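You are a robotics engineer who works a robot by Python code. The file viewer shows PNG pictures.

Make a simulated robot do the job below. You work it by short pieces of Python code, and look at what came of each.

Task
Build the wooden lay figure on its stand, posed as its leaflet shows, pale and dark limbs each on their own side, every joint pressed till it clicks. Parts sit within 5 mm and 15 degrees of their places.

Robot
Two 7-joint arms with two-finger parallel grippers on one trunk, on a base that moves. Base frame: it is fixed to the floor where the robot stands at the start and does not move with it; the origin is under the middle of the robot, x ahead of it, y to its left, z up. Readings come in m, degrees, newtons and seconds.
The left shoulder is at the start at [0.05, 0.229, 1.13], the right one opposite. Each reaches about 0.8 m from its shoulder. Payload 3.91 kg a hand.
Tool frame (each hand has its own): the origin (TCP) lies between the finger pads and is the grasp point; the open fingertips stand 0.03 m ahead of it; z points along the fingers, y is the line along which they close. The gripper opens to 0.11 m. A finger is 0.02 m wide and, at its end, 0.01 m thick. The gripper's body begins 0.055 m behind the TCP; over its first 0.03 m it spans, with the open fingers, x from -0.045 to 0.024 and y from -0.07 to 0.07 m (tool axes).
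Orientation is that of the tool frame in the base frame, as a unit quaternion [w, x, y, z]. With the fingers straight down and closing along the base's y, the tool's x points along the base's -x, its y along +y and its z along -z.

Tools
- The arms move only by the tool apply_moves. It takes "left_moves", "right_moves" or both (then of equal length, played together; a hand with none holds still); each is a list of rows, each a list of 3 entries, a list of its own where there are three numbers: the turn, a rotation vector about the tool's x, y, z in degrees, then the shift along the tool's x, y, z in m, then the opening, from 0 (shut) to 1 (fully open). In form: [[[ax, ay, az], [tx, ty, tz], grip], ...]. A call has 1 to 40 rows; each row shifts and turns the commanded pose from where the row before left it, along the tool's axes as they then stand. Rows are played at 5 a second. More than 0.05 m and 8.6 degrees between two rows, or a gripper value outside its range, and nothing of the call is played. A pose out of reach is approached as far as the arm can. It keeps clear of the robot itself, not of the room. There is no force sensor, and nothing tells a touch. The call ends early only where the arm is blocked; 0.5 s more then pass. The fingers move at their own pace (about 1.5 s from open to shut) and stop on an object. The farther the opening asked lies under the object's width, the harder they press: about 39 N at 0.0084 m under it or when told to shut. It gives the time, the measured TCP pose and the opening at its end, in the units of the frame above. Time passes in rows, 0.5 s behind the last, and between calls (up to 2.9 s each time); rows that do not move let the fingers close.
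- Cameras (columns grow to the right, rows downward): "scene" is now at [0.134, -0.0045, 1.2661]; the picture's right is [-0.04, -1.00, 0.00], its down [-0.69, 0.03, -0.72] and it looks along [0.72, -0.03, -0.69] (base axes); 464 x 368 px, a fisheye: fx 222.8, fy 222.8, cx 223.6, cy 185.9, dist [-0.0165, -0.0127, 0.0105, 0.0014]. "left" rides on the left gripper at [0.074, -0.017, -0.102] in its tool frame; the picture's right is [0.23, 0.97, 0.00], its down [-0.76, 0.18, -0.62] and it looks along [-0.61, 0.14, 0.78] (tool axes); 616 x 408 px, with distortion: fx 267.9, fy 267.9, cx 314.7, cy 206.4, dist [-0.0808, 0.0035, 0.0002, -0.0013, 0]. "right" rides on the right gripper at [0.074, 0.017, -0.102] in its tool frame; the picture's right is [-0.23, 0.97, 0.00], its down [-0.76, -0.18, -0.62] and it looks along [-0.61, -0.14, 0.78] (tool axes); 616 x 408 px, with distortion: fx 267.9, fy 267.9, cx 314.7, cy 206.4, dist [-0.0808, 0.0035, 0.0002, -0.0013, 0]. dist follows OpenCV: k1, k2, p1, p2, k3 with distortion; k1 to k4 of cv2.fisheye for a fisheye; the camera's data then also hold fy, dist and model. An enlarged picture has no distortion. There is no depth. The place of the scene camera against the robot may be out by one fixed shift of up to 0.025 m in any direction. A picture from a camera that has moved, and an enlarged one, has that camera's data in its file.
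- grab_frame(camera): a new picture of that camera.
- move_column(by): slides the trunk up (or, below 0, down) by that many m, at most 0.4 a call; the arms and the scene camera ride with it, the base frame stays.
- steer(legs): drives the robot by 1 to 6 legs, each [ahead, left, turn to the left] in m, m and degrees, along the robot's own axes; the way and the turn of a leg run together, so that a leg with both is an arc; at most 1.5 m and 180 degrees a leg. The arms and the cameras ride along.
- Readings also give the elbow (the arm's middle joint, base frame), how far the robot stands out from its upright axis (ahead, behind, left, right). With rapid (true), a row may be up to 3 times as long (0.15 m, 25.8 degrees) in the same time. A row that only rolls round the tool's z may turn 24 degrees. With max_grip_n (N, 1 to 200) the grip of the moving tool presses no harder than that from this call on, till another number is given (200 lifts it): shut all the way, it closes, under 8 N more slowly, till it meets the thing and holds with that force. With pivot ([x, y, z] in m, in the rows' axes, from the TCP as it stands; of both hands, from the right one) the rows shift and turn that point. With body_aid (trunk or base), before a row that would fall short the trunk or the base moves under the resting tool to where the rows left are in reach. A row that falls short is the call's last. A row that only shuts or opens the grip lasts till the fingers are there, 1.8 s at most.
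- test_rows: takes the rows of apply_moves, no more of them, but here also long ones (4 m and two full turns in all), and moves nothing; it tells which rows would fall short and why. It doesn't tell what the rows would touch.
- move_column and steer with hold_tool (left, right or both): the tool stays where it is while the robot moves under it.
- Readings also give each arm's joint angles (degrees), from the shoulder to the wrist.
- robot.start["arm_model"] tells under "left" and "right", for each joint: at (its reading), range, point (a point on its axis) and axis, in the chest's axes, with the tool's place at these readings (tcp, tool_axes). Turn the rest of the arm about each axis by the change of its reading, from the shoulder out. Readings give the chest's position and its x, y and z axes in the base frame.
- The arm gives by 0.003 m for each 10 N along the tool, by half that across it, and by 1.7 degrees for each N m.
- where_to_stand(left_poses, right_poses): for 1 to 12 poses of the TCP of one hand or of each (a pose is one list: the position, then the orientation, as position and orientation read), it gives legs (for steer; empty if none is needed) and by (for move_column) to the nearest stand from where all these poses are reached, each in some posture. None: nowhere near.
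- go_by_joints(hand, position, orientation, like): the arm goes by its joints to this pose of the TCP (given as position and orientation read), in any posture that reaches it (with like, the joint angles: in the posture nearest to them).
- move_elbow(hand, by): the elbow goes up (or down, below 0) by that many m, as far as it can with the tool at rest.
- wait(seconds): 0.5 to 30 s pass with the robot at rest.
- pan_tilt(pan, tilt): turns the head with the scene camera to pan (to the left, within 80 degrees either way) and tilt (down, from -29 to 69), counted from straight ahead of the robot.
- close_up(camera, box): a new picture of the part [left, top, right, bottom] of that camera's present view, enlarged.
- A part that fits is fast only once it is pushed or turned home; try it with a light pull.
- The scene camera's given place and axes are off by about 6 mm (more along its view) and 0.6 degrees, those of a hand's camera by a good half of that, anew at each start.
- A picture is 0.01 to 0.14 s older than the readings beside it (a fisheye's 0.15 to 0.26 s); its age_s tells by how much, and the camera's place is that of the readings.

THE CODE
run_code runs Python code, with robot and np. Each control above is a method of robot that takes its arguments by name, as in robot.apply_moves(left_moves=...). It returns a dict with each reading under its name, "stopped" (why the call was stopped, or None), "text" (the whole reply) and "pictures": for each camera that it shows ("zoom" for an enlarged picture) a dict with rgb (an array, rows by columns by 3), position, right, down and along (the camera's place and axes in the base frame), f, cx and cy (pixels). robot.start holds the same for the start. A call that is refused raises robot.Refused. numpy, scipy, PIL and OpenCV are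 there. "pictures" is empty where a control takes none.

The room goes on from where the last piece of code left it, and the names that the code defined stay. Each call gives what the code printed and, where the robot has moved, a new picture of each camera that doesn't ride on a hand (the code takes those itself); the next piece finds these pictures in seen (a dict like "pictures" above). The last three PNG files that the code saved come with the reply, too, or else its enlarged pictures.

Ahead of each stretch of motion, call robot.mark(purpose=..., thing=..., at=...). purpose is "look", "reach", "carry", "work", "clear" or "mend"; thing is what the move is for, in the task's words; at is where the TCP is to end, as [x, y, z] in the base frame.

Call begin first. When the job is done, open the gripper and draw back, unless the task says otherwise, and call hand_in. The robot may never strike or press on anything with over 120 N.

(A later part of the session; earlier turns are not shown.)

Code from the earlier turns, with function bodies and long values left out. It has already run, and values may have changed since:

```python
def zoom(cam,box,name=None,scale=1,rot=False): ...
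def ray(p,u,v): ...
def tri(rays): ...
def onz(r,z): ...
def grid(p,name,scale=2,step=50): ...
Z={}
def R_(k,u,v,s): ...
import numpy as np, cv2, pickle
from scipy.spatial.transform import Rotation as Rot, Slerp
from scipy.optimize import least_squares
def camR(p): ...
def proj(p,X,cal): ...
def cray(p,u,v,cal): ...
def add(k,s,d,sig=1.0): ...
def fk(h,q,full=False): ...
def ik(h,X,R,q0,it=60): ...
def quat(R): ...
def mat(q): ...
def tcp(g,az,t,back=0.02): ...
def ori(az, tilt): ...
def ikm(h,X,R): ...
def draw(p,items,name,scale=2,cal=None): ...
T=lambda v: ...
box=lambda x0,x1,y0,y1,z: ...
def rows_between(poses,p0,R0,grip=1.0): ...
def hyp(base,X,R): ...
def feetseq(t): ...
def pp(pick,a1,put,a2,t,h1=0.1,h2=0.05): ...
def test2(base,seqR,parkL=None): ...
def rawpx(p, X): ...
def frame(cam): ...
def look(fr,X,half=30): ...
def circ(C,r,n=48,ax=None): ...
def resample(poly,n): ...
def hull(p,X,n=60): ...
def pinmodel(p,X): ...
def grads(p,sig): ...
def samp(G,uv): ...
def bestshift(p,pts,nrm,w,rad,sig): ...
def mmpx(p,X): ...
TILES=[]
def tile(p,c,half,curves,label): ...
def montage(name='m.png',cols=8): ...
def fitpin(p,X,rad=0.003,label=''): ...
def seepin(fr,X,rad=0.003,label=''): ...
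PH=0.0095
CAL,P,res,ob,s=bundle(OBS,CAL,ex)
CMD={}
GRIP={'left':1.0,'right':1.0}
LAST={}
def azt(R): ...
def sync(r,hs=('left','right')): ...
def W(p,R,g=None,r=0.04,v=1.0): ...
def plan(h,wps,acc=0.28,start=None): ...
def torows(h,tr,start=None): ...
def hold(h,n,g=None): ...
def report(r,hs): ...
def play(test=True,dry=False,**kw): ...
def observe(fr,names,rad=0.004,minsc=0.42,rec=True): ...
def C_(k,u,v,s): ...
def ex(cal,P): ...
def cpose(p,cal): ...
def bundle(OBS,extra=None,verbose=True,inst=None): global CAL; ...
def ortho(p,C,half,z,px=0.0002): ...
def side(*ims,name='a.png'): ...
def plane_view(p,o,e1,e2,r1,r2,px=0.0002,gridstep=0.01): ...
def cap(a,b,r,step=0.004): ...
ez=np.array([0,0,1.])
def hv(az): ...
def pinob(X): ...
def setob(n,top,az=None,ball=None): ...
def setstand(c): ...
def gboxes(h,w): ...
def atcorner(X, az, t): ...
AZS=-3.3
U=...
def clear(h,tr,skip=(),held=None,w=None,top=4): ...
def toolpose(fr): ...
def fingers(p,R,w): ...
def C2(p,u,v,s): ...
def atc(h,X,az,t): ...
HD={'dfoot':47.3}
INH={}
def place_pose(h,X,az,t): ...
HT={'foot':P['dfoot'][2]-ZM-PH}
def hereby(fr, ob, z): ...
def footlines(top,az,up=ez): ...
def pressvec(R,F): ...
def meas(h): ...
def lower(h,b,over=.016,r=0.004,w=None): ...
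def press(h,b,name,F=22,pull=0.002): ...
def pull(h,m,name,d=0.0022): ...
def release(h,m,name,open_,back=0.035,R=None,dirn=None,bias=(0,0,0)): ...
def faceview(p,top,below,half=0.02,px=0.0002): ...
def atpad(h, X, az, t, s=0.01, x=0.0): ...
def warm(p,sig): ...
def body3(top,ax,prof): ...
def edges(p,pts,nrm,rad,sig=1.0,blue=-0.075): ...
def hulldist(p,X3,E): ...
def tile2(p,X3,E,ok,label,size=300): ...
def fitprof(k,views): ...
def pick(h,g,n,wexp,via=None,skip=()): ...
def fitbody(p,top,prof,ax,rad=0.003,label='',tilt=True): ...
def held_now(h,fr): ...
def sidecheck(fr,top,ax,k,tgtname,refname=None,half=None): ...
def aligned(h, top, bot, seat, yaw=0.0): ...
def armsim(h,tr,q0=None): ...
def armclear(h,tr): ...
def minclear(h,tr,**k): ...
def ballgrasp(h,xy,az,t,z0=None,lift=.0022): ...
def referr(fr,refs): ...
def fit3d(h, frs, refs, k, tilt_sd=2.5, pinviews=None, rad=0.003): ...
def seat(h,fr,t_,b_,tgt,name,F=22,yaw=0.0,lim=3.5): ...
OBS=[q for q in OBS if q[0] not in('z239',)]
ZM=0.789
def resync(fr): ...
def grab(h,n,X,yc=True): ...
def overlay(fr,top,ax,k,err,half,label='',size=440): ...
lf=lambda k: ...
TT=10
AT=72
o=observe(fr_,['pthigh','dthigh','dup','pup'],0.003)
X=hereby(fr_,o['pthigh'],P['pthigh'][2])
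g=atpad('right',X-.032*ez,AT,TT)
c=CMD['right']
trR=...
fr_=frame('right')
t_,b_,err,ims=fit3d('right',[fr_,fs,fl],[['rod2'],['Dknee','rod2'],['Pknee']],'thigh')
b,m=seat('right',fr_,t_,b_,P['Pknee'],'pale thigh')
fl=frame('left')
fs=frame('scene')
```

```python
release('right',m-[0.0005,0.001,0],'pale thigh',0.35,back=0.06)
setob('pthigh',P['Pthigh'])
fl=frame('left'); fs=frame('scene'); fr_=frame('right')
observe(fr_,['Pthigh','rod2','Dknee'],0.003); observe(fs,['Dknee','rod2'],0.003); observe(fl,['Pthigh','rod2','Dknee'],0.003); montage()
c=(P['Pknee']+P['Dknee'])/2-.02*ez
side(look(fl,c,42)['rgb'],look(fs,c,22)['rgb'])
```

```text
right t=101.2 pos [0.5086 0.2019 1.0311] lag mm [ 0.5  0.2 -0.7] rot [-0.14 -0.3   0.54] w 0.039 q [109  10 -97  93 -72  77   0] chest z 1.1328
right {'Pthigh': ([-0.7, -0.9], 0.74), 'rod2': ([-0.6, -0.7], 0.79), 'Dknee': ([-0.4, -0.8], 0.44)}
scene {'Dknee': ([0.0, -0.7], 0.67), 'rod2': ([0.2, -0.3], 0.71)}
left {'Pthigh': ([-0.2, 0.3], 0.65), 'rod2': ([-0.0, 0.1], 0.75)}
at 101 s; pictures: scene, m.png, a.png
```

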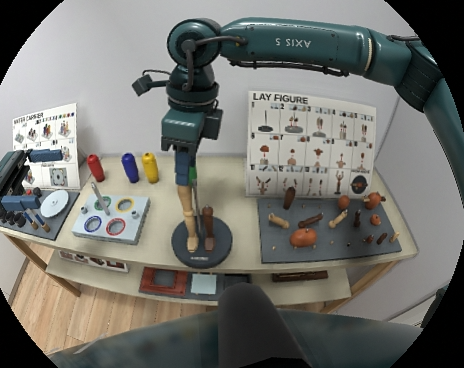

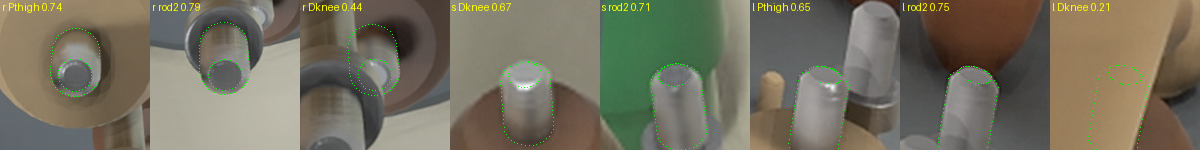

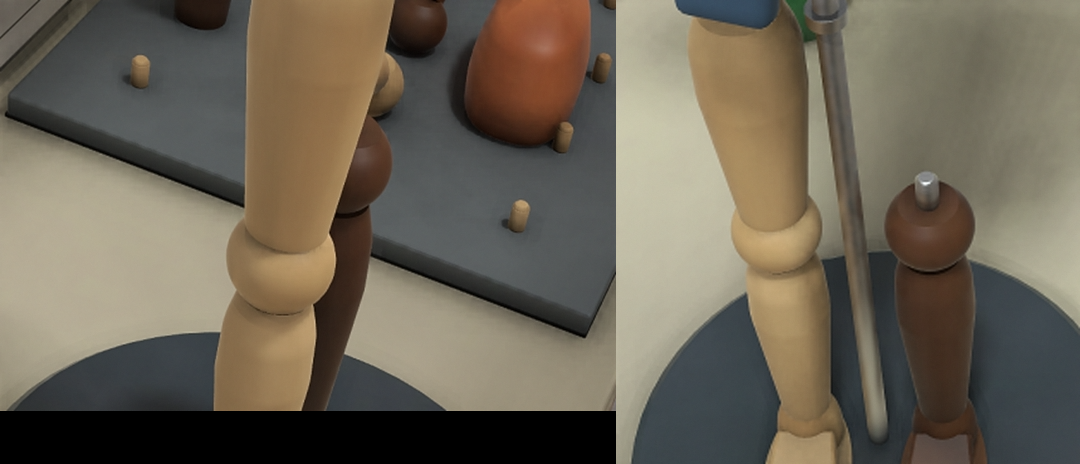

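```python
def seat(h,fr,t_,b_,tgt,name,err,F=22,yaw=0.0,lim=3.5):
    p,R=toolpose(fr); p=p-err; p[2]=(toolpose(fr)[0][2]+LAST[h+'_position'][2])/2; print(' resync',np.round((p-CMD[h][0])*1000,1)); CMD[h]=(p,R)
    b=aligned(h,t_,b_,tgt-PH*ez,yaw); gap=b_[2]-(tgt[2]-PH)
    d=lower(h,b,over=max(min(.0135,gap-.002),.0115),r=0.002)
    assert d[2]<lim
    m,_=press(h,b,name,F); m=np.array([b[0][0],b[0][1],m[2]]); return b,m
g=atpad('right',P['dthigh']-.032*ez,AT,TT); pre=U(g,.052*ez-.004*hv(AT)); c=CMD['right']
trR=plan('right',[W(*U(c,[0.025,-.04,.014]),r=0.03),W(*U(pre,[-.008,.04,.06]),r=0.06,g=0.36),W(*pre)])
clear('right',trR); armclear('right',trR); clear('right',[(g[0],g[1],.36)],skip=['dthigh'])
robot.mark(purpose='reach',thing='dark thigh',at=g[0].tolist())
r=play(right=trR)
fl=frame('left'); fs=frame('scene'); fr_=frame('right')
o=observe(fr_,['dthigh'],0.003); observe(fs,['Pthigh','Dknee','rod2'],0.003); observe(fl,['Pthigh','rod2'],0.003)
oo=observe(fs,['dup','pup','pfore','dfore','pelvis'],0.005,rec=False); observe(fr_,['dup','pup'],0.006,rec=False); montage()
OBS=[q for q in OBS if not(q[1]=='Dknee' and Z[q[0]]['cam']=='right' and int(q[0][1:])>290)]
res=bundle(OBS,ex,inst=(0.0005,0.1))
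for n in ['Pshin','Dshin','Pknee','Dknee','Pthigh','rod2']: print(n,P[n])
```

```text
clear: dthigh-finger 20.6 @10; rod-finger 23.1 @1; pthigh-finger 25.9 @0; dthigh-finger2 44.5 @10
  arm clear: leaflet 122 mm @10 end q [  97   43 -106   92  -81   69  -26] elbow [ 0.3782 -0.2775  1.1544]
  clear: leaflet-finger 31.7 @0; mat-finger 36.8 @0; pup-finger 38.3 @0; leaflet-body 38.4 @0
right t=103.9 pos [ 0.6044 -0.0423  0.9069] lag mm [ 2.   1.4 -0.2] rot [-0.21 -0.4   0.48] w 0.039 q [  97   42 -107   91  -81   69  -26] chest z 1.1324
right {'dthigh': ([-0.3, 0.0], 0.82)}
scene {'Pthigh': ([0.0, 0.1], 0.67), 'Dknee': ([0.0, -0.8], 0.66), 'rod2': ([0.2, 0.0], 0.73)}
left {'Pthigh': ([0.0, 0.3], 0.59), 'rod2': ([0.1, -0.1], 0.76)}
scene {'dup': ([3.2, 1.5], 0.48), 'pup': ([-3.8, 2.0], 0.61), 'pfore': ([0.8, 0.1], 0.69), 'dfore': ([0.4, -0.3], 0.73), 'pelvis': ([0.5, 0.1], 0.7)}
right {'dup': ([2.4, 0.9], 0.51), 'pup': ([-2.1, -3.7], 0.58)}
scene [-0.063  0.031 -0.012] [ -5.33  11.61 -19.98] +- [0.62 0.47 0.74]
left [-0.011  0.115 -0.055] [ 2.39 -2.04  0.38] +- [0.35 0.45 0.64]
right [ 0.048 -0.081 -0.143] [-1.63 -0.93  2.23] +- [0.29 0.36 0.62]
drive [0.4  0.19] -0.001 rms 0.55 out []
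Pshin [0.5124 0.2144 0.8985]
Dshin [0.51   0.1744 0.8984]
Pknee [0.5123 0.2144 0.9168]
Dknee [0.5102 0.1743 0.9178]
Pthigh [0.5123 0.2144 0.9867]
rod2 [0.5111 0.1945 0.9869]
at 104 s; pictures: scene, m.png
```

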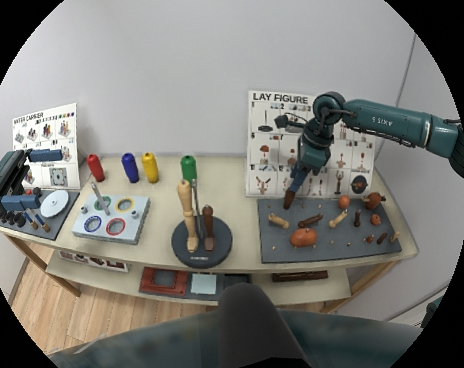

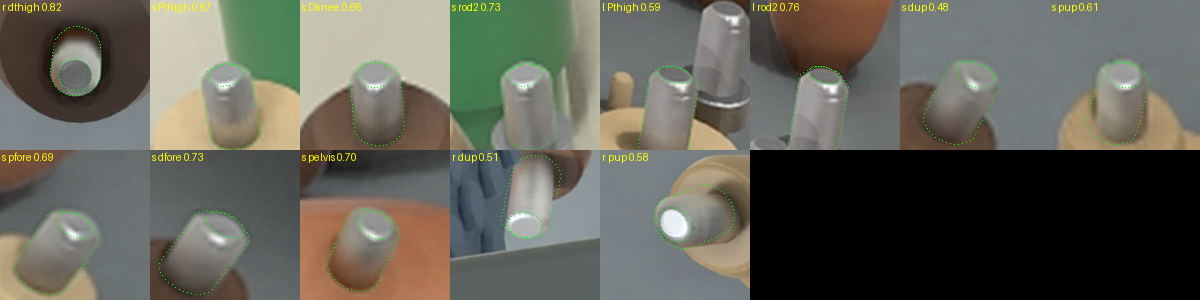

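```python
X=hereby(fr_,o['dthigh'],P['dthigh'][2]); resync(fr_)
g=atpad('right',X-.032*ez,AT,TT)
pick('right',g,'dthigh',.0262)
grab('right','dthigh',X)
b=place_pose('right',P['Dknee']+HT['thigh']*ez,84,TT); c=CMD['right']
trR=plan('right',[W(*U(c,[0,0,.125]),r=0.04),W(b[0]+[.015,-.06,.035],ori(82,TT),r=0.05),W(*U(b,[0,-.005,.017]),v=.7)])
clear('right',trR,held=INH['right']['held'],w=.026,top=6); armclear('right',trR)
robot.mark(purpose='carry',thing='dark thigh',at=b[0].tolist())
r=play(right=trR)
fl=frame('left'); fs=frame('scene'); fr_=frame('right')
t_,b_,err,ims=fit3d('right',[fr_,fs,fl],[['Pthigh','rod2'],['Pthigh'],['Pthigh','rod2']],'thigh')
print('top',(t_-P['Dknee'])*1000,'bot',(b_-P['Dknee'])*1000); montage(); side(*ims)
```

```text
resync right [1.9 1.6 0.3]
  clear: leaflet-finger 31.9 @4; mat-finger 36.8 @4; pup-finger 38.2 @4; leaflet-body 38.6 @4
right t=106.0 pos [ 0.6041 -0.0399  0.8552] lag mm [ 0.7 -0.   0.1] rot [ 0.11 -0.    0.11] w 0.0251 q [  91   41 -108   89  -84   64  -26] chest z 1.1324
 in hand [  5.5   0.1 -13.3]
  clear: dknee-held 4.2 @11; rod-held 8.0 @11; rod-finger 14.0 @11; pthigh-held 19.6 @11; dshin-held 20.5 @11; rod-finger2 21.2 @11
  arm clear: leaflet 103 mm @0 end q [105  18 -99  99 -75  73  -5] elbow [ 0.431  -0.1561  1.2081]
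right t=108.8 pos [0.5103 0.1665 0.989 ] lag mm [ 0.5  0.3 -1.9] rot [ 0.15 -0.04 -0.1 ] w 0.0251 q [ 106   18 -100   99  -75   73   -5] chest z 1.13
   right ref err [-0.1 -0.3  0.1] pin 0.85
   scene ref err [0.1 0.3 0.1] pin 0.28
   left ref err [ 0.1 -0.1  0.1] pin 0.75
 fit shift [-0.  -1.1 -0.5] tilt [-0.7  1.1]
top [ 0.6903 -5.0804 85.6748] bot [ 1.6735 -6.2131  5.9889]
at 109 s; pictures: scene, m.png, a.png
```

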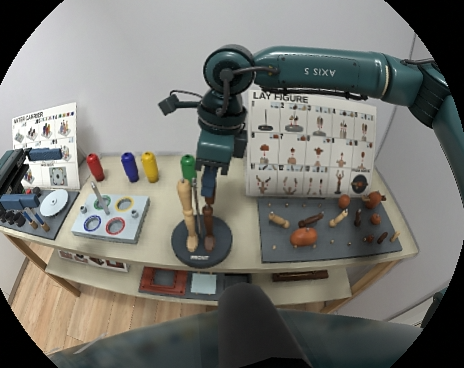

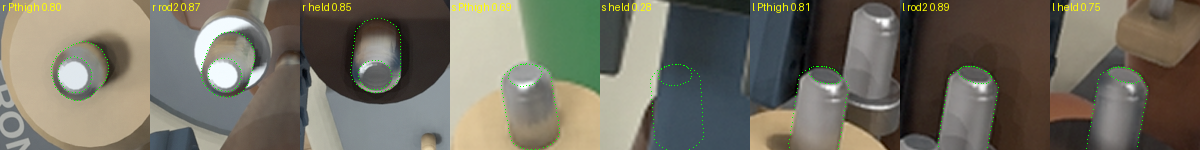

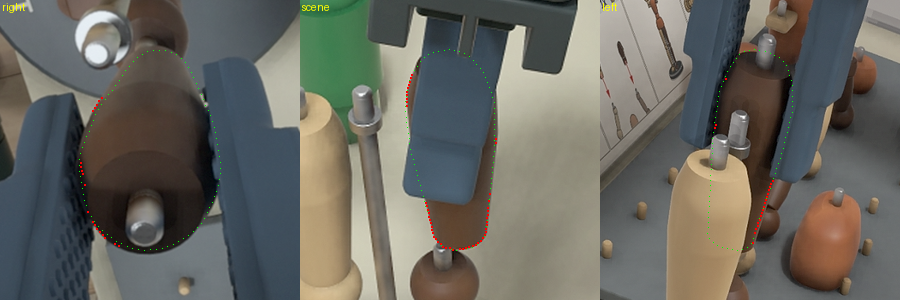

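```python
b,m=seat('right',fr_,t_,b_,P['Dknee'],'dark thigh',err,F=28)
fl=frame('left'); fs=frame('scene'); c=(P['Pknee']+P['Dknee'])/2-.02*ez
i1=look(fs,c,20)['rgb']; i2=look(fl,P['Dknee']-.025*ez,30)['rgb']
P['Dthigh']=P['Pthigh']+(P['Dshin']-P['Pshin'])*[1,1,0]
observe(fl,['Dthigh','Pthigh','rod2'],0.003,rec=False); TILES.clear()
side(i1,i2)
```

```text
resync [ 0.7  1.1 -1.5]
 lean 1.1 deg shift [ -1.7   6.2 -15.5]
  clear: rod-finger 10.0 @0; rod-finger2 11.8 @3; pthigh-finger 15.8 @2
right t=110.1 pos [0.5089 0.1726 0.9747] lag mm [-0.7 -0.   0.2] rot [-0.31 -0.29  0.17] w 0.0251 q [ 104   17 -101   99  -76   71   -5] chest z 1.13
 lowered, off seat mm [-0.5 -0.8  1.3]
right t=111.1 pos [0.5105 0.1722 0.9725] lag mm [ 0.8 -1.2  6.8] rot [-0.54 -0.18  0.01] w 0.0251 q [ 104   17 -101   98  -76   71   -5] chest z 1.1294
 pressed, off seat mm [ 0.8 -0.6 -0.9] force ~25 N
left {'Dthigh': ([0.2, -1.1], 0.7), 'Pthigh': ([1.3, -0.8], 0.78), 'rod2': ([1.4, -0.5], 0.84)}
at 111 s; pictures: scene, a.png
```

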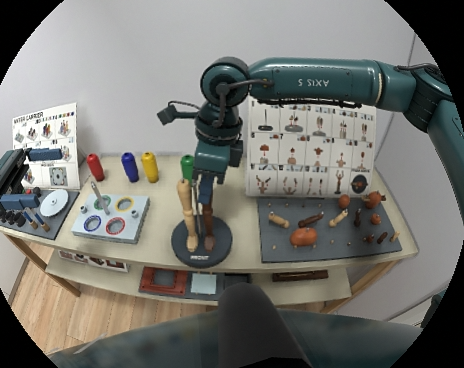

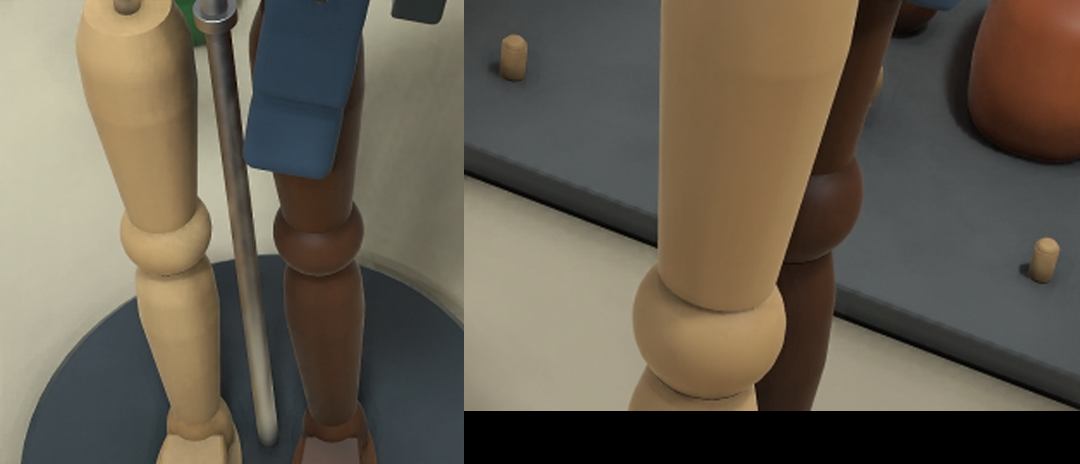

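```python
m2,_=pull('right',m,'dark thigh',d=0.0018)
fl=frame('left'); fs=frame('scene')
i1=look(fs,c,20)['rgb']; i2=look(fl,P['Dknee']-.025*ez,30)['rgb']
observe(fl,['Dthigh','Pthigh','rod2'],0.003,rec=False); TILES.clear()
side(i1,i2)
```

```text
right t=112.4 pos [0.5108 0.1717 0.9725] lag mm [ 1.2 -0.8 -2.4] rot [-0.36  0.11  0.21] w 0.0251 q [ 104   17 -101   98  -76   71   -5] chest z 1.1293
 pulled, moved mm [ 0.9 -0.9 -0.4]
left {'Dthigh': ([-3.1, -0.8], 0.69), 'Pthigh': ([-1.8, -0.3], 0.77), 'rod2': ([-1.8, -0.0], 0.85)}
at 112 s; pictures: scene, a.png
```

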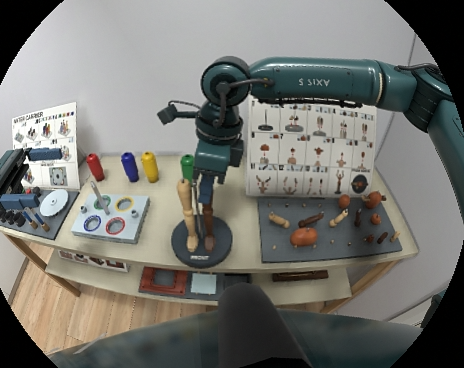

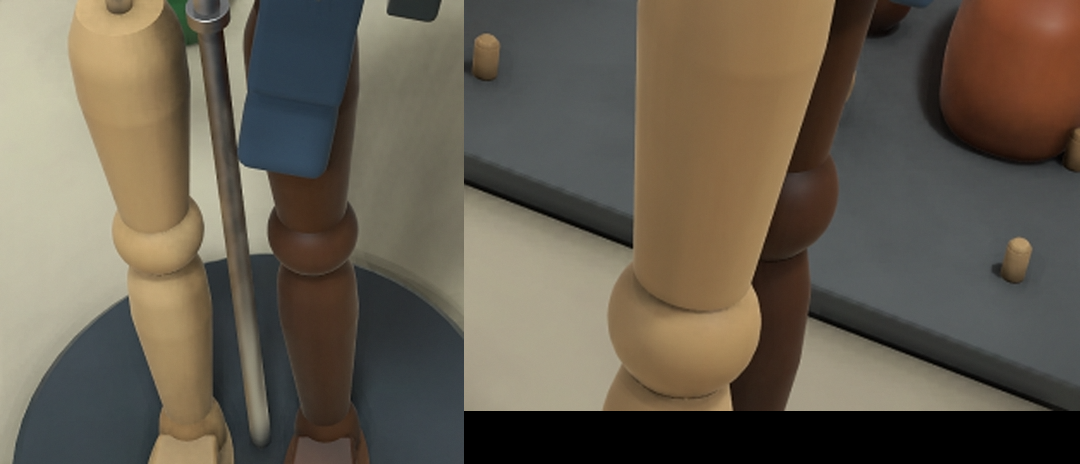

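```python
release('right',m,'dark thigh',0.35,back=0.06)
setob('dthigh',P['Dthigh'])
fl=frame('left'); fs=frame('scene'); fr_=frame('right')
OBS=[q for q in OBS if q[1] not in('Dknee',)]
OBS=[q for q in OBS if not(q[1] in('dup','pup','pfore','dfore') and int(q[0][1:] if q[0][0]=='z' else 0)>150)]
observe(fr_,['Pthigh','rod2','Dthigh'],0.003); observe(fs,['Pthigh','rod2'],0.003); observe(fl,['Pthigh','rod2','Dthigh'],0.003); montage()
res=bundle(OBS,ex,inst=(0.0005,0.1),verbose=False)
for n in ['Pthigh','rod2','Dthigh','pelvis']: print(n,P[n])
a=look(fl,P['pelvis']-.025*ez,28); b=look(fs,P['pelvis']-.025*ez,26)
side(faceview(a,P['pelvis'],.065,.04,.00015),b['rgb'])
```

```text
right t=114.3 pos [0.5089 0.1604 1.0343] lag mm [-0.3 -0.7  2.4] rot [-0.37 -0.03  0.03] w 0.039 q [109  19 -97  98 -70  77  -7] chest z 1.1308
right {'Pthigh': ([-0.3, 0.0], 0.78), 'rod2': ([-0.5, 0.3], 0.88), 'Dthigh': ([0.1, 0.3], 0.84)}
scene {'Pthigh': ([-0.2, -0.1], 0.67), 'rod2': ([-0.0, 0.1], 0.76)}
left {'Pthigh': ([-1.7, -0.1], 0.74), 'rod2': ([-1.7, -0.1], 0.85), 'Dthigh': ([-1.9, -1.2], 0.82)}
Pthigh [0.5124 0.2145 0.9867]
rod2 [0.5111 0.1945 0.9869]
Dthigh [0.5104 0.1743 0.9876]
pelvis [ 0.4916 -0.0534  0.8394]
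at 114 s; pictures: scene, m.png, a.png
```

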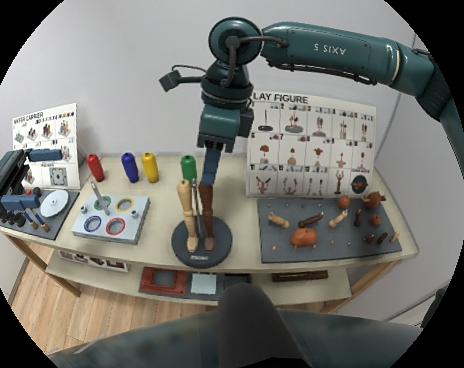

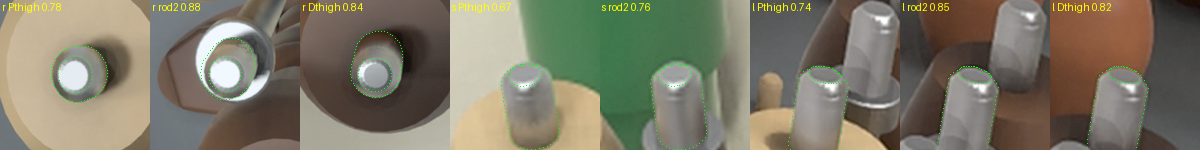

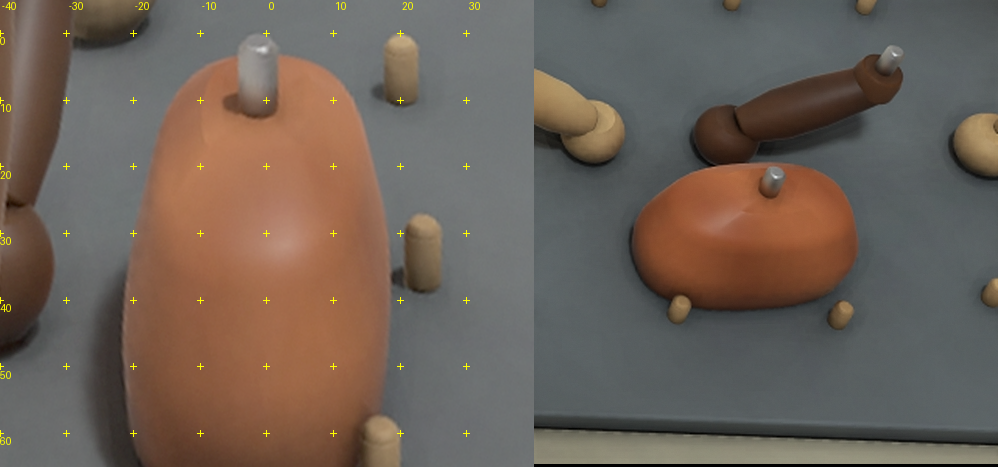

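```python
def bright(a,g=.6): return (255*(a/255.)**g).astype(np.uint8)
i1=look(fs,c,16)['rgb']; i2=look(fl,P['Dknee']-.02*ez,26)['rgb']
side(bright(i1),bright(i2))
i3=look(fs,(P['Pfoot']+P['Dfoot'])/2-.015*ez,16)['rgb']; i4=look(fl,P['Dfoot']-.015*ez,26)['rgb']
side(bright(i3),bright(i4),name='b.png')
```

```text
at 114 s; pictures: a.png, b.png
```

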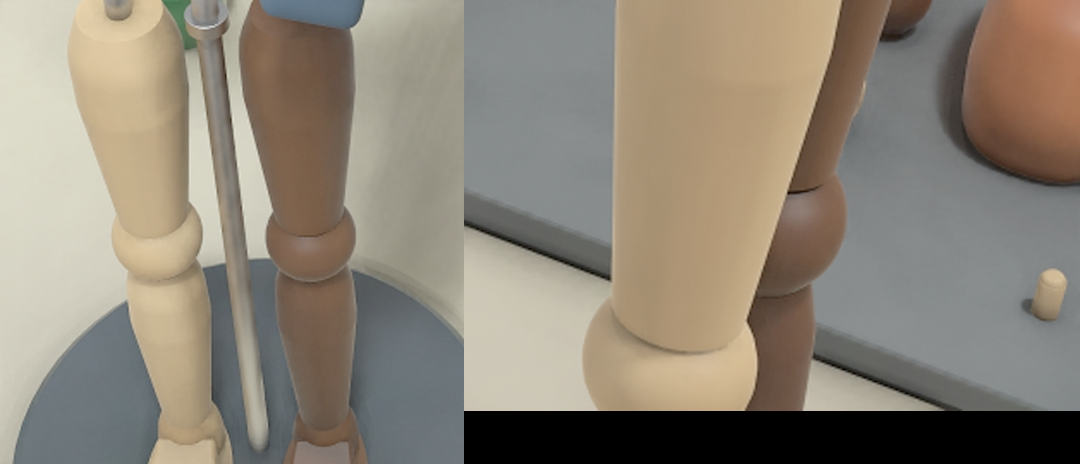

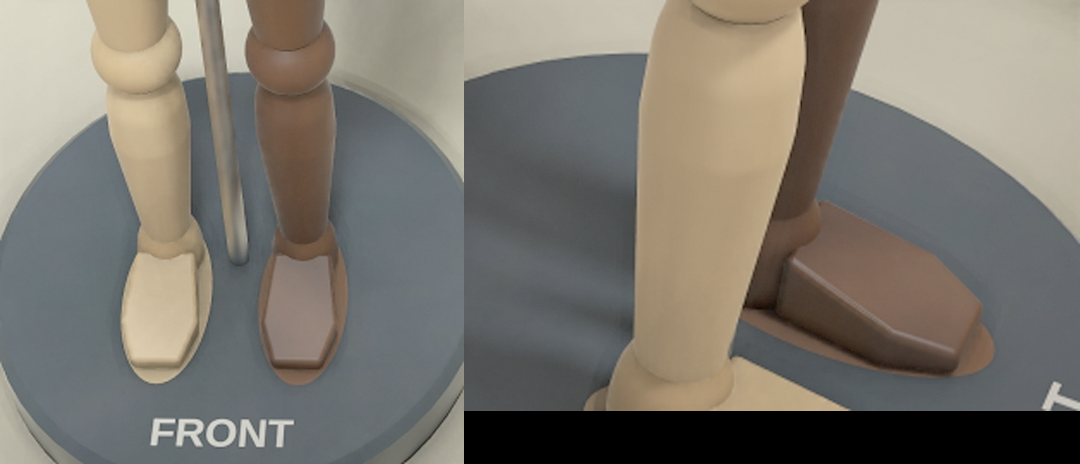

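```python
def cropat(p,X,half,size=330,g=.55):
    c=proj(p,X,CAL); k_=size/(2*half/mmpx(p,X)); M=np.array([[k_,0,size/2-k_*c[0]],[0,k_,size/2-k_*c[1]]])
    return cv2.warpAffine(bright(p['rgb'],g),M,(size,size),flags=cv2.INTER_CUBIC)
J=P['Dshin']+(.0187-PH)*ez
ids=[k for k in Z if k[0]=='z' and Z[k]['cam']=='left' and int(k[1:])>270 and Z[k]['f']>2400 and np.all(np.abs(proj(Z[k],J,CAL)-[308,205])<[200,130]) ]
print([(k,round(Z[k]['f'])) for k in ids])
side(*[cropat(Z[k],J-.007*ez,.02) for k in ids[-4:]])
```

```text
[('z343', 2691), ('z348', 2691), ('z363', 3070)]
at 114 s; pictures: a.png
```

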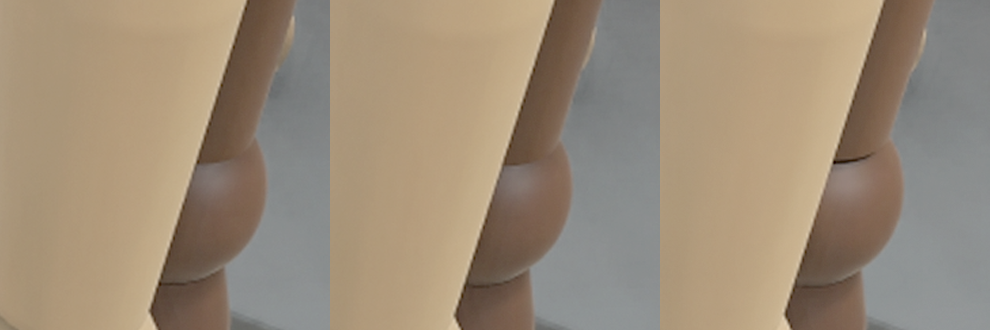

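```python
robot.mark(purpose='mend',thing='dark thigh (joint shows a gap: check with a light pull)',at=m.tolist())
R=CMD['right'][1]; m_up=m+[0.0005,0,-0.0012]
tr=plan('right',[W(m_up,R,v=0.4)]); clear('right',tr,skip=['dthigh'])
r=play(right=tr+[tr[-1],(m_up,R,0.0),(m_up,R,0.0),(m_up,R,0.0)],test=False,max_grip_n=2.5)
def heights(names,ref):
    fl=frame('left'); o=observe(fl,names+[ref],0.006,rec=False); TILES.clear(); return fl
fl=heights(['Dthigh','Pthigh'],'rod2'); ja=look(fl,P['Dknee']-.02*ez,26)
tr=plan('right',[W(m_up+.006*ez,R,v=0.05)]); r=play(right=tr+[tr[-1]],test=False)
fl=heights(['Dthigh','Pthigh'],'rod2'); jb=look(fl,P['Dknee']-.02*ez,26)
side(cropat(ja,J-.007*ez,.02),cropat(jb,J-.007*ez,.02))
```

```text
clear: rod-finger 16.1 @4; rod-finger2 16.2 @4; pthigh-finger 18.7 @4; pthigh-finger2 25.2 @4
right t=117.6 pos [0.5104 0.1723 0.9737] lag mm [ 0.3 -0.3  1.8] rot [-0.2  -0.05  0.1 ] w 0.0256 q [ 104   17 -101   98  -76   71   -5] chest z 1.1308
left {'Dthigh': ([-2.0, -0.3], 0.72), 'Pthigh': ([-1.7, -0.3], 0.77), 'rod2': ([-1.6, -0.0], 0.87)}
right t=118.5 pos [0.5095 0.1729 0.9795] lag mm [-0.6  0.3  1.6] rot [-0.2  -0.05  0.1 ] w 0.0256 q [ 104   17 -100   98  -76   72   -5] chest z 1.1308
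left {'Dthigh': ([-0.9, -5.8], 0.66), 'Pthigh': ([-1.6, -0.1], 0.79), 'rod2': ([-1.6, -0.0], 0.88)}
at 119 s; pictures: scene, a.png
```

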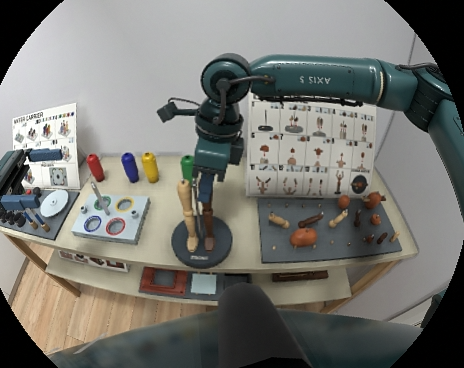

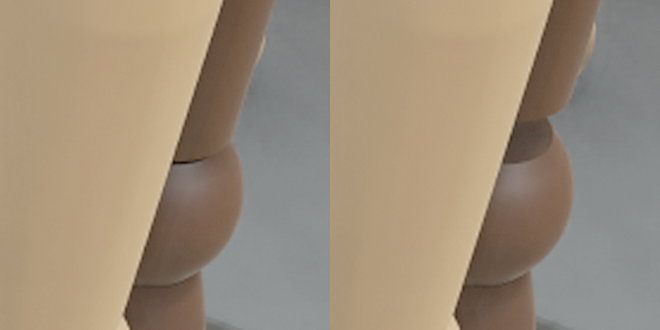

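```python
b=(m_up-.0008*ez,R)
robot.mark(purpose='mend',thing='dark thigh (lift clear and press home again)',at=b[0].tolist())
tr=plan('right',[W(b[0]+.012*ez,R,v=0.2)]); play(right=tr+[tr[-1]],test=False,max_grip_n=200)
tr=plan('right',[W(b[0]+.001*ez,R,v=0.1,r=0),W(b[0]+pressvec(R,25),R,v=0.05)]); play(right=tr+[tr[-1]],test=False)
fl=heights(['Dthigh','Pthigh'],'rod2'); ja=look(fl,P['Dknee']-.02*ez,26)
robot.mark(purpose='work',thing='dark thigh (light pull to check)',at=(b[0]+.004*ez).tolist())
tr=plan('right',[W(b[0],R,v=0.05)]); play(right=tr+[tr[-1]],test=False,max_grip_n=2.5)
fl=heights(['Dthigh','Pthigh'],'rod2'); jb=look(fl,P['Dknee']-.02*ez,26)
tr=plan('right',[W(b[0]+.004*ez,R,v=0.04)]); play(right=tr+[tr[-1]],test=False)
fl=heights(['Dthigh','Pthigh'],'rod2'); jc=look(fl,P['Dknee']-.02*ez,26)
side(*[cropat(q,J-.007*ez,.02) for q in (ja,jb,jc)])
```

```text
right t=119.2 pos [0.5102 0.171  0.9842] lag mm [ 0.1 -1.6  1.1] rot [-0.2  -0.05  0.1 ] w 0.025 q [ 105   17 -100   98  -75   72   -5] chest z 1.1308
right t=120.9 pos [0.5118 0.172  0.9722] lag mm [ 1.6 -1.4  8.5] rot [-0.31 -0.28  0.01] w 0.025 q [ 103   17 -101   98  -77   71   -5] chest z 1.1311
left {'Dthigh': ([-1.1, 1.6], 0.71), 'Pthigh': ([-0.2, 0.3], 0.79), 'rod2': ([-0.3, 0.5], 0.84)}
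right t=122.0 pos [0.5107 0.1719 0.9711] lag mm [ 0.6 -0.7  0. ] rot [-0.29  0.04  0.04] w 0.0261 q [ 103   17 -101   98  -76   71   -5] chest z 1.1316
left {'Dthigh': ([-1.2, 0.6], 0.7), 'Pthigh': ([0.0, -0.3], 0.77), 'rod2': ([-0.1, -0.1], 0.83)}
right t=122.9 pos [0.5102 0.1721 0.9749] lag mm [ 0.1 -0.5 -0.2] rot [-0.36  0.13  0.04] w 0.026 q [ 104   17 -100   98  -76   72   -5] chest z 1.1317
left {'Dthigh': ([-1.2, 0.5], 0.69), 'Pthigh': ([0.1, -0.4], 0.78), 'rod2': ([0.0, -0.1], 0.84)}
at 123 s; pictures: scene, a.png
```

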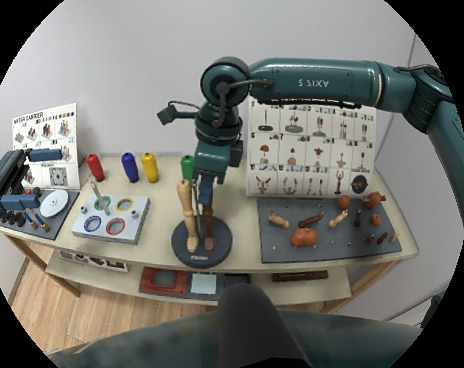

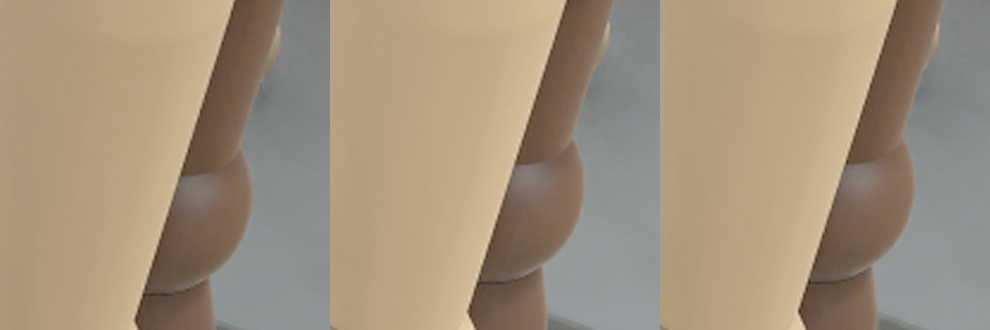

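```python
def release(h,name,open_,back=0.035,dirn=None):
    m,R=CMD[h]; e=m+(back*np.array(dirn) if dirn is not None else -back*R[:,2])
    robot.mark(purpose='clear',thing=name,at=e.tolist())
    tr=[(m,R,open_)]*3; GRIP[h]=open_
    tr+=plan(h,[W(e,R,v=0.5)],start=(m,R)); return play(**{h:tr},test=False,max_grip_n=200)
release('right','dark thigh',0.38,back=0.055)
fl=heights(['Dthigh','Pthigh'],'rod2'); jc=look(fl,P['Dknee']-.02*ez,26)
fs=frame('scene'); i1=look(fs,c,16)['rgb']
side(cropat(jc,J-.007*ez,.02,460),bright(i1))
```

```text
right t=125.1 pos [0.5108 0.1617 1.029 ] lag mm [ 1.  -0.4 -0. ] rot [-0.29  0.04  0.04] w 0.0418 q [109  19 -97  98 -70  77  -7] chest z 1.1321
left {'Dthigh': ([0.2, 0.9], 0.81), 'Pthigh': ([0.1, -0.1], 0.74), 'rod2': ([-0.0, -0.1], 0.85)}
at 125 s; pictures: scene, a.png
```

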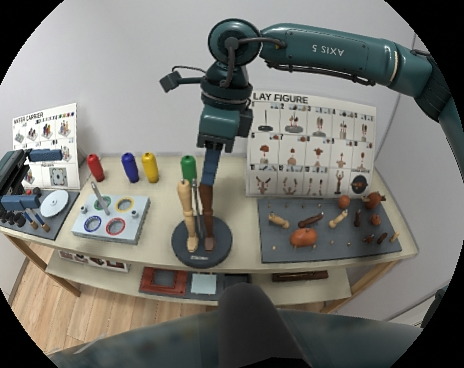

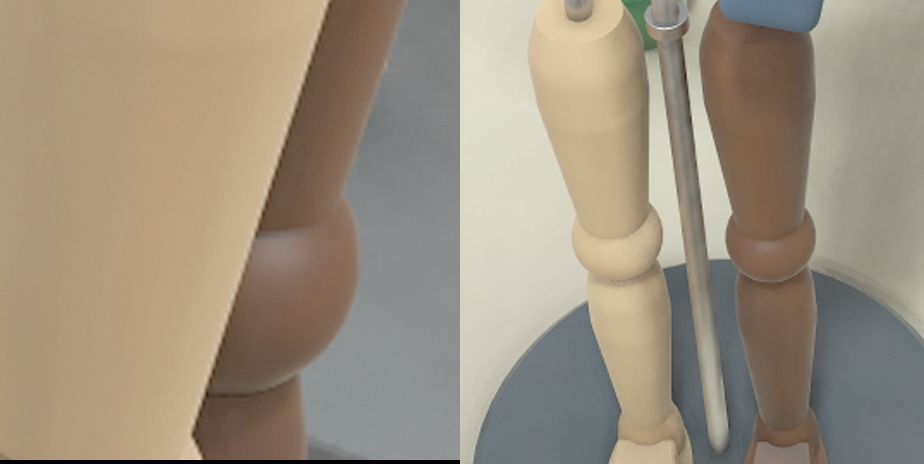

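```python
OBS=[q for q in OBS if q[1]!='Dthigh']; P['Dthigh'][2]=P['Pthigh'][2]
fr_=frame('right'); observe(fr_,['Pthigh','rod2','Dthigh'],0.003); observe(fl,['Pthigh','rod2','Dthigh'],0.003); TILES.clear()
def pingrasp(h,X,az,t,gap=.0012): return atc(h,np.array(X)-(PH-gap)*ez-max(0,.009-.00025*t-.0002*t*(t>20))*hv(az),az,t)
TP=10
g=pingrasp('right',P['pelvis'],86,TP); pre=U(g,.042*ez); c=CMD['right']
trR=plan('right',[W(*U(c,[-.003,-.045,.004]),r=0.03),W(*U(pre,[0,.03,.05]),r=0.06,g=0.2),W(*pre)])
clear('right',trR); armclear('right',trR); clear('right',[(g[0],g[1],.2)],skip=['pelvis'])
robot.mark(purpose='reach',thing='pelvis',at=g[0].tolist())
r=play(right=trR)
fl=frame('left'); fs=frame('scene'); fr_=frame('right')
o=observe(fr_,['pelvis'],0.003); observe(fs,['Pthigh','Dthigh','rod2'],0.003); observe(fl,['Pthigh','Dthigh','rod2'],0.003); montage()
res=bundle(OBS,ex,inst=(0.0005,0.1),verbose=False)
for n in ['Pthigh','rod2','Dthigh','pelvis']: print(n,P[n])
print('hip yaw',np.degrees(np.arctan2(*(P['Pthigh']-P['Dthigh'])[1::-1]))-90)
X=hereby(fr_,o['pelvis'],P['pelvis'][2])
a=look(fr_,X-.03*ez,110)
side(plane_view(a,np.array([*X[:2],ZM+.012]),-hv(90),-hv(0),(-.05,.05),(-.035,.035),0.00015),a['rgb'])
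```

```text
right {'Pthigh': ([-0.6, -0.2], 0.77), 'rod2': ([-0.8, -0.1], 0.84), 'Dthigh': ([-1.0, -0.2], 0.87)}
left {'Pthigh': ([0.1, -0.1], 0.73), 'rod2': ([-0.0, -0.1], 0.84), 'Dthigh': ([0.4, 0.0], 0.81)}
  clear: dthigh-finger 25.7 @0; rod-finger 32.1 @0; pelvis-finger 34.1 @9; dup-finger 44.9 @9
  arm clear: dthigh 184 mm @0 end q [  99   57 -109  117  -86   69  -28] elbow [ 0.3233 -0.3304  1.1534]
  clear: dup-finger 21.9 @0; dup-finger2 32.8 @0; pup-finger 40.7 @0; mat-finger 42.1 @0
right t=127.5 pos [ 0.4915 -0.0575  0.905 ] lag mm [ 0.1 -2.5  2.6] rot [-0.25  0.19  0.11] w 0.0222 q [  99   57 -108  117  -86   70  -28] chest z 1.1318
right {'pelvis': ([0.3, 0.0], 0.71)}
scene {'Pthigh': ([0.0, -0.1], 0.67), 'Dthigh': ([-0.1, 0.3], 0.67), 'rod2': ([0.1, 0.0], 0.74)}
left {'Pthigh': ([0.1, -0.3], 0.76), 'Dthigh': ([0.4, -0.1], 0.83), 'rod2': ([-0.0, -0.2], 0.83)}
Pthigh [0.5123 0.2145 0.9867]
rod2 [0.5111 0.1945 0.9869]
Dthigh [0.51   0.1744 0.9867]
pelvis [ 0.4916 -0.0535  0.8394]
hip yaw -3.27749360046262
at 128 s; pictures: scene, m.png, a.png
```

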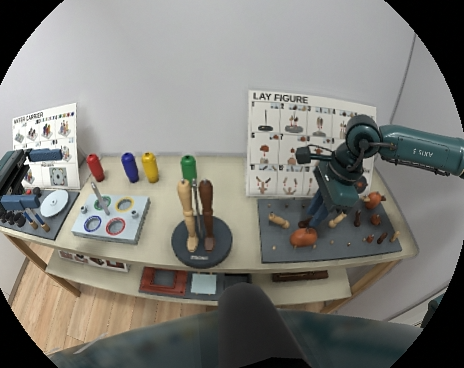

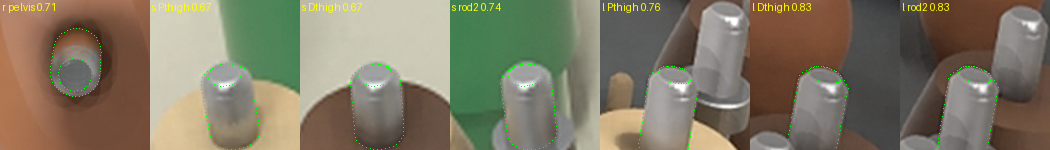

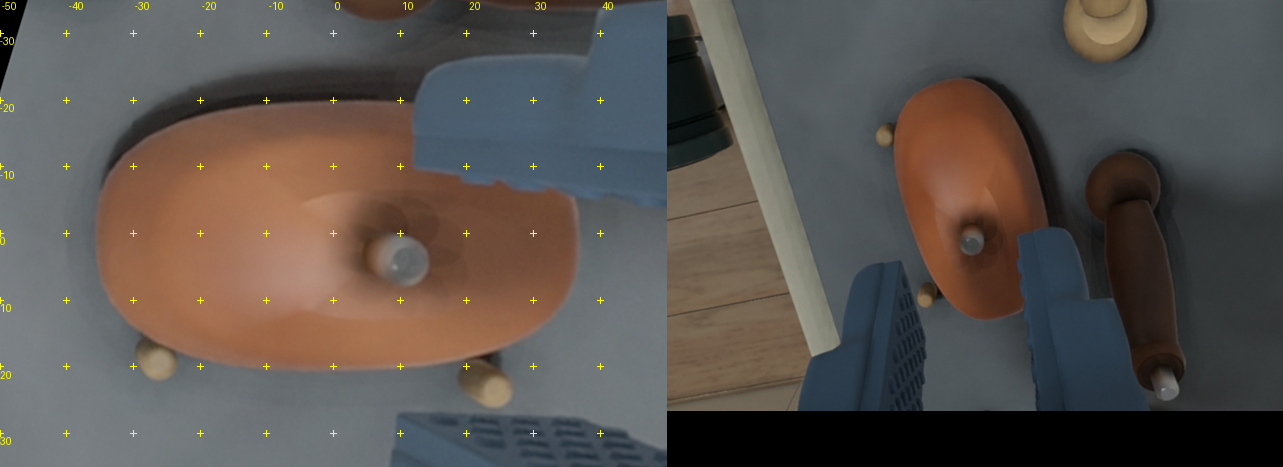

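```python
def sup(C,a,b,yaw,n=2.6,N=120):
    t=np.linspace(0,2*np.pi,N,endpoint=False); u=np.sign(np.cos(t))*np.abs(np.cos(t))**(2/n); v=np.sign(np.sin(t))*np.abs(np.sin(t))**(2/n)
    return np.array(C)+np.outer(a*u,hv(yaw+90))+np.outer(b*v,hv(yaw))
def pelv3(top,yaw,x,ax=ez):
    a,b,n=x[:3]; out=[]
    for d,s in ((.0095,.40),(.018,.78),(.031,x[3]),(.041,1.0),(.0500,x[4])): out.append(sup(np.array(top)-d*ax,a*s,b*s,yaw,n,80))
    return np.vstack(out)
views=[(a,X,np.zeros(3))]
x=np.array([.0355,.0198,2.6,.96,.95,0,0,0.]); s=mmpx(a,X)
for rr in (.003,.0015,.001):
    pts,nrm=hull(a,pelv3(X+[x[6],x[7],0],x[5],x),160); E,ok=edges(a,pts,nrm,rr/s,blue=-0.12)
    f=lambda x:np.r_[hulldist(a,pelv3(X+[x[6],x[7],0],x[5],x),E[ok])*s/.0002,(x[3]-.96)/.02,(x[4]-.95)/.02,x[6:8]/.0004]
    x=least_squares(f,x,x_scale=[1e-3,1e-3,.1,.01,.01,1,1e-3,1e-3],loss='cauchy').x
print(x,ok.sum()); PV=x.copy(); HD['pelvis']=x[5]
side(tile2(a,pelv3(X+[x[6],x[7],0],x[5],x),E,ok,'',600))
```

```text
[ 0.0355  0.0203  2.6339  0.9352  0.95    1.4817 -0.0002 -0.0001] 135
at 128 s; pictures: a.png
```

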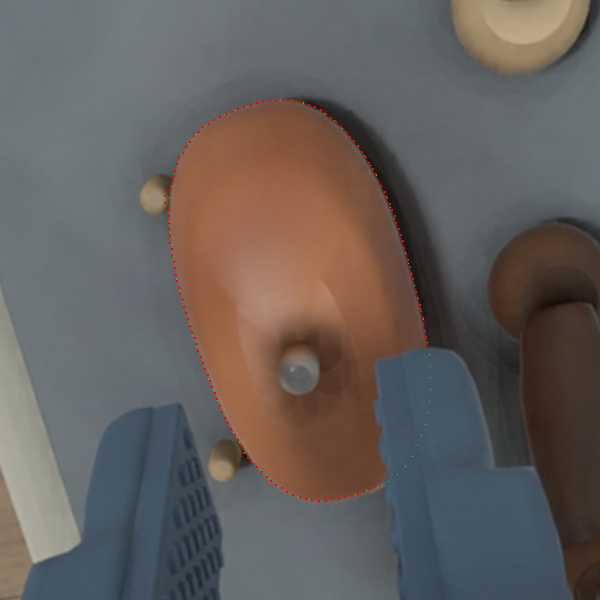

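```python
HT['pelvis']=.0405
resync(fr_)
g=pingrasp('right',X,86,TP)
pick('right',g,'pelvis',.006)
setob('pelvis',X,HD['pelvis']); grab('right','pelvis',X)
b=place_pose('right',P['rod2']+HT['pelvis']*ez,86+AZS-HD['pelvis'],TP); c=CMD['right']
trR=plan('right',[W(*U(c,[0,0,.09]),r=0.05),W(b[0]+[-.008,-.11,.05],b[1],r=0.07),W(*U(b,[0,-.015,.026]),r=.01),W(*U(b,[0,0,.017]),v=.5)])
clear('right',trR,held=INH['right']['held'],w=.005,top=6); armclear('right',trR)
robot.mark(purpose='carry',thing='pelvis',at=b[0].tolist())
r=play(right=trR)
fl=frame('left'); fs=frame('scene'); fr_=frame('right')
def fitgen(h,frs,refs,model,L,yaw0,tilt_sd=1.5,rad=0.003,size=.06):
    fr0=frs[0]; top,ax=held_now(h,fr0); V=[]
    for fr,rf in zip(frs,refs):
        err=referr(fr,rf); o,_=cpose(fr,CAL); dist=np.linalg.norm(top-o)
        if not V: top0=top-err
        rp=seepin(fr,top0+err,rad,'held'); pin=cray(rp[0],*rp[1],CAL) if rp and rp[2]>0.55 else None
        p=look(fr,top0-L/2*ax,max(22 if fr['cam']=='scene' else 45,min(150,size*(1 if fr['cam']=='scene' else 1.3)/dist*fr['f'])))
        V.append(dict(err=err,pin=pin,p=p,s=mmpx(p,top0))); print('  ',fr['cam'],'ref err',np.round(err*1000,1),'pin',rp and round(float(rp[2]),2))
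    def pose(x): a=ax+[x[3],x[4],0]; return top0+x[:3],a/np.linalg.norm(a)
    def M(x,e): t,a=pose(x); return t+e+model(np.zeros(3),yaw0+x[5])@Rot.from_rotvec(np.cross(ez,a)).as_matrix().T
    x=np.zeros(6)
    for rr in (rad,rad*.6,0.001,0.0007):
        for v in V: pts,nrm=hull(v['p'],M(x,v['err']),140); v['E'],v['ok']=edges(v['p'],pts,nrm,rr/v['s'],max(1,0.00012/v['s']))
        def f(x):
            t,a=pose(x); r=[x[:2]/.001,x[2:3]/.001,x[3:5]/np.radians(tilt_sd),x[5:]/2]
            for v in V:
                if v['ok'].sum()>3: r.append(hulldist(v['p'],M(x,v['err']),v['E'][v['ok']])*v['s']/.0006)
                if v['pin'] is not None: r+=[np.cross(t+v['err']-v['pin'][0],v['pin'][1])/.0003]*4
            return np.concatenate(r)
        x=least_squares(f,x,x_scale=[1e-3]*3+[1e-2]*2+[1],loss='soft_l1',f_scale=.7).x
    t,a=pose(x); ims=[tile2(v['p'],M(x,v['err']),v['E'],v['ok'],v['p']['cam'],400) for v in V]
    print(' fit shift',np.round(x[:3]*1000,1),'tilt',np.round(np.degrees(x[3:5]),1),'yaw',round(yaw0+x[5],1)); return t,t-L*a,V[0]['err'],ims,yaw0+x[5]
t_,b_,err,ims,yw=fitgen('right',[fr_,fs,fl],[[],[],['Pthigh']],lambda t,y:pelv3(t,y,PV),.05,AZS)
print('top',(t_-P['rod2'])*1000,'bot',(b_-P['rod2'])*1000); montage(); side(*ims)
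```

```text
resync right [ 1.1 -1.6  3. ]
  clear: dup-finger 21.7 @4; dup-finger2 32.6 @4; pup-finger 40.6 @4; mat-finger 42.1 @4
right t=129.6 pos [ 0.4927 -0.0543  0.8613] lag mm [1.  0.8 0.9] rot [-0.2  -0.54  0.05] w 0.0044 q [  94   56 -110  116  -92   64  -27] chest z 1.1318
 in hand [-2.3  0.1 21.5]
  clear: rod-held 1.7 @12; pthigh-held 4.1 @12; dthigh-held 4.5 @12; dup-held 11.2 @0; pup-held 21.4 @0; dup-finger 30.5 @0
  arm clear: dup 154 mm @0 end q [113  13 -95  92 -67  79  -3] elbow [ 0.4243 -0.129   1.2487]
right t=132.7 pos [0.5088 0.1946 1.0641] lag mm [-1.9  1.6 -1.9] rot [-0.17 -0.15  0.38] w 0.0044 q [113  12 -96  92 -67  79  -4] chest z 1.1319
   right ref err [0. 0. 0.] pin 0.45
   scene ref err [0. 0. 0.] pin 0.14
   left ref err [-0.1  0.4 -0.8] pin 0.32
 fit shift [-0.1 -2.1  0.9] tilt [ 0.1 -0.7] yaw -2.2
top [-1.4005 -0.998  57.5448] bot [-1.4903 -0.5351  7.547 ]
at 133 s; pictures: scene, m.png, a.png
```

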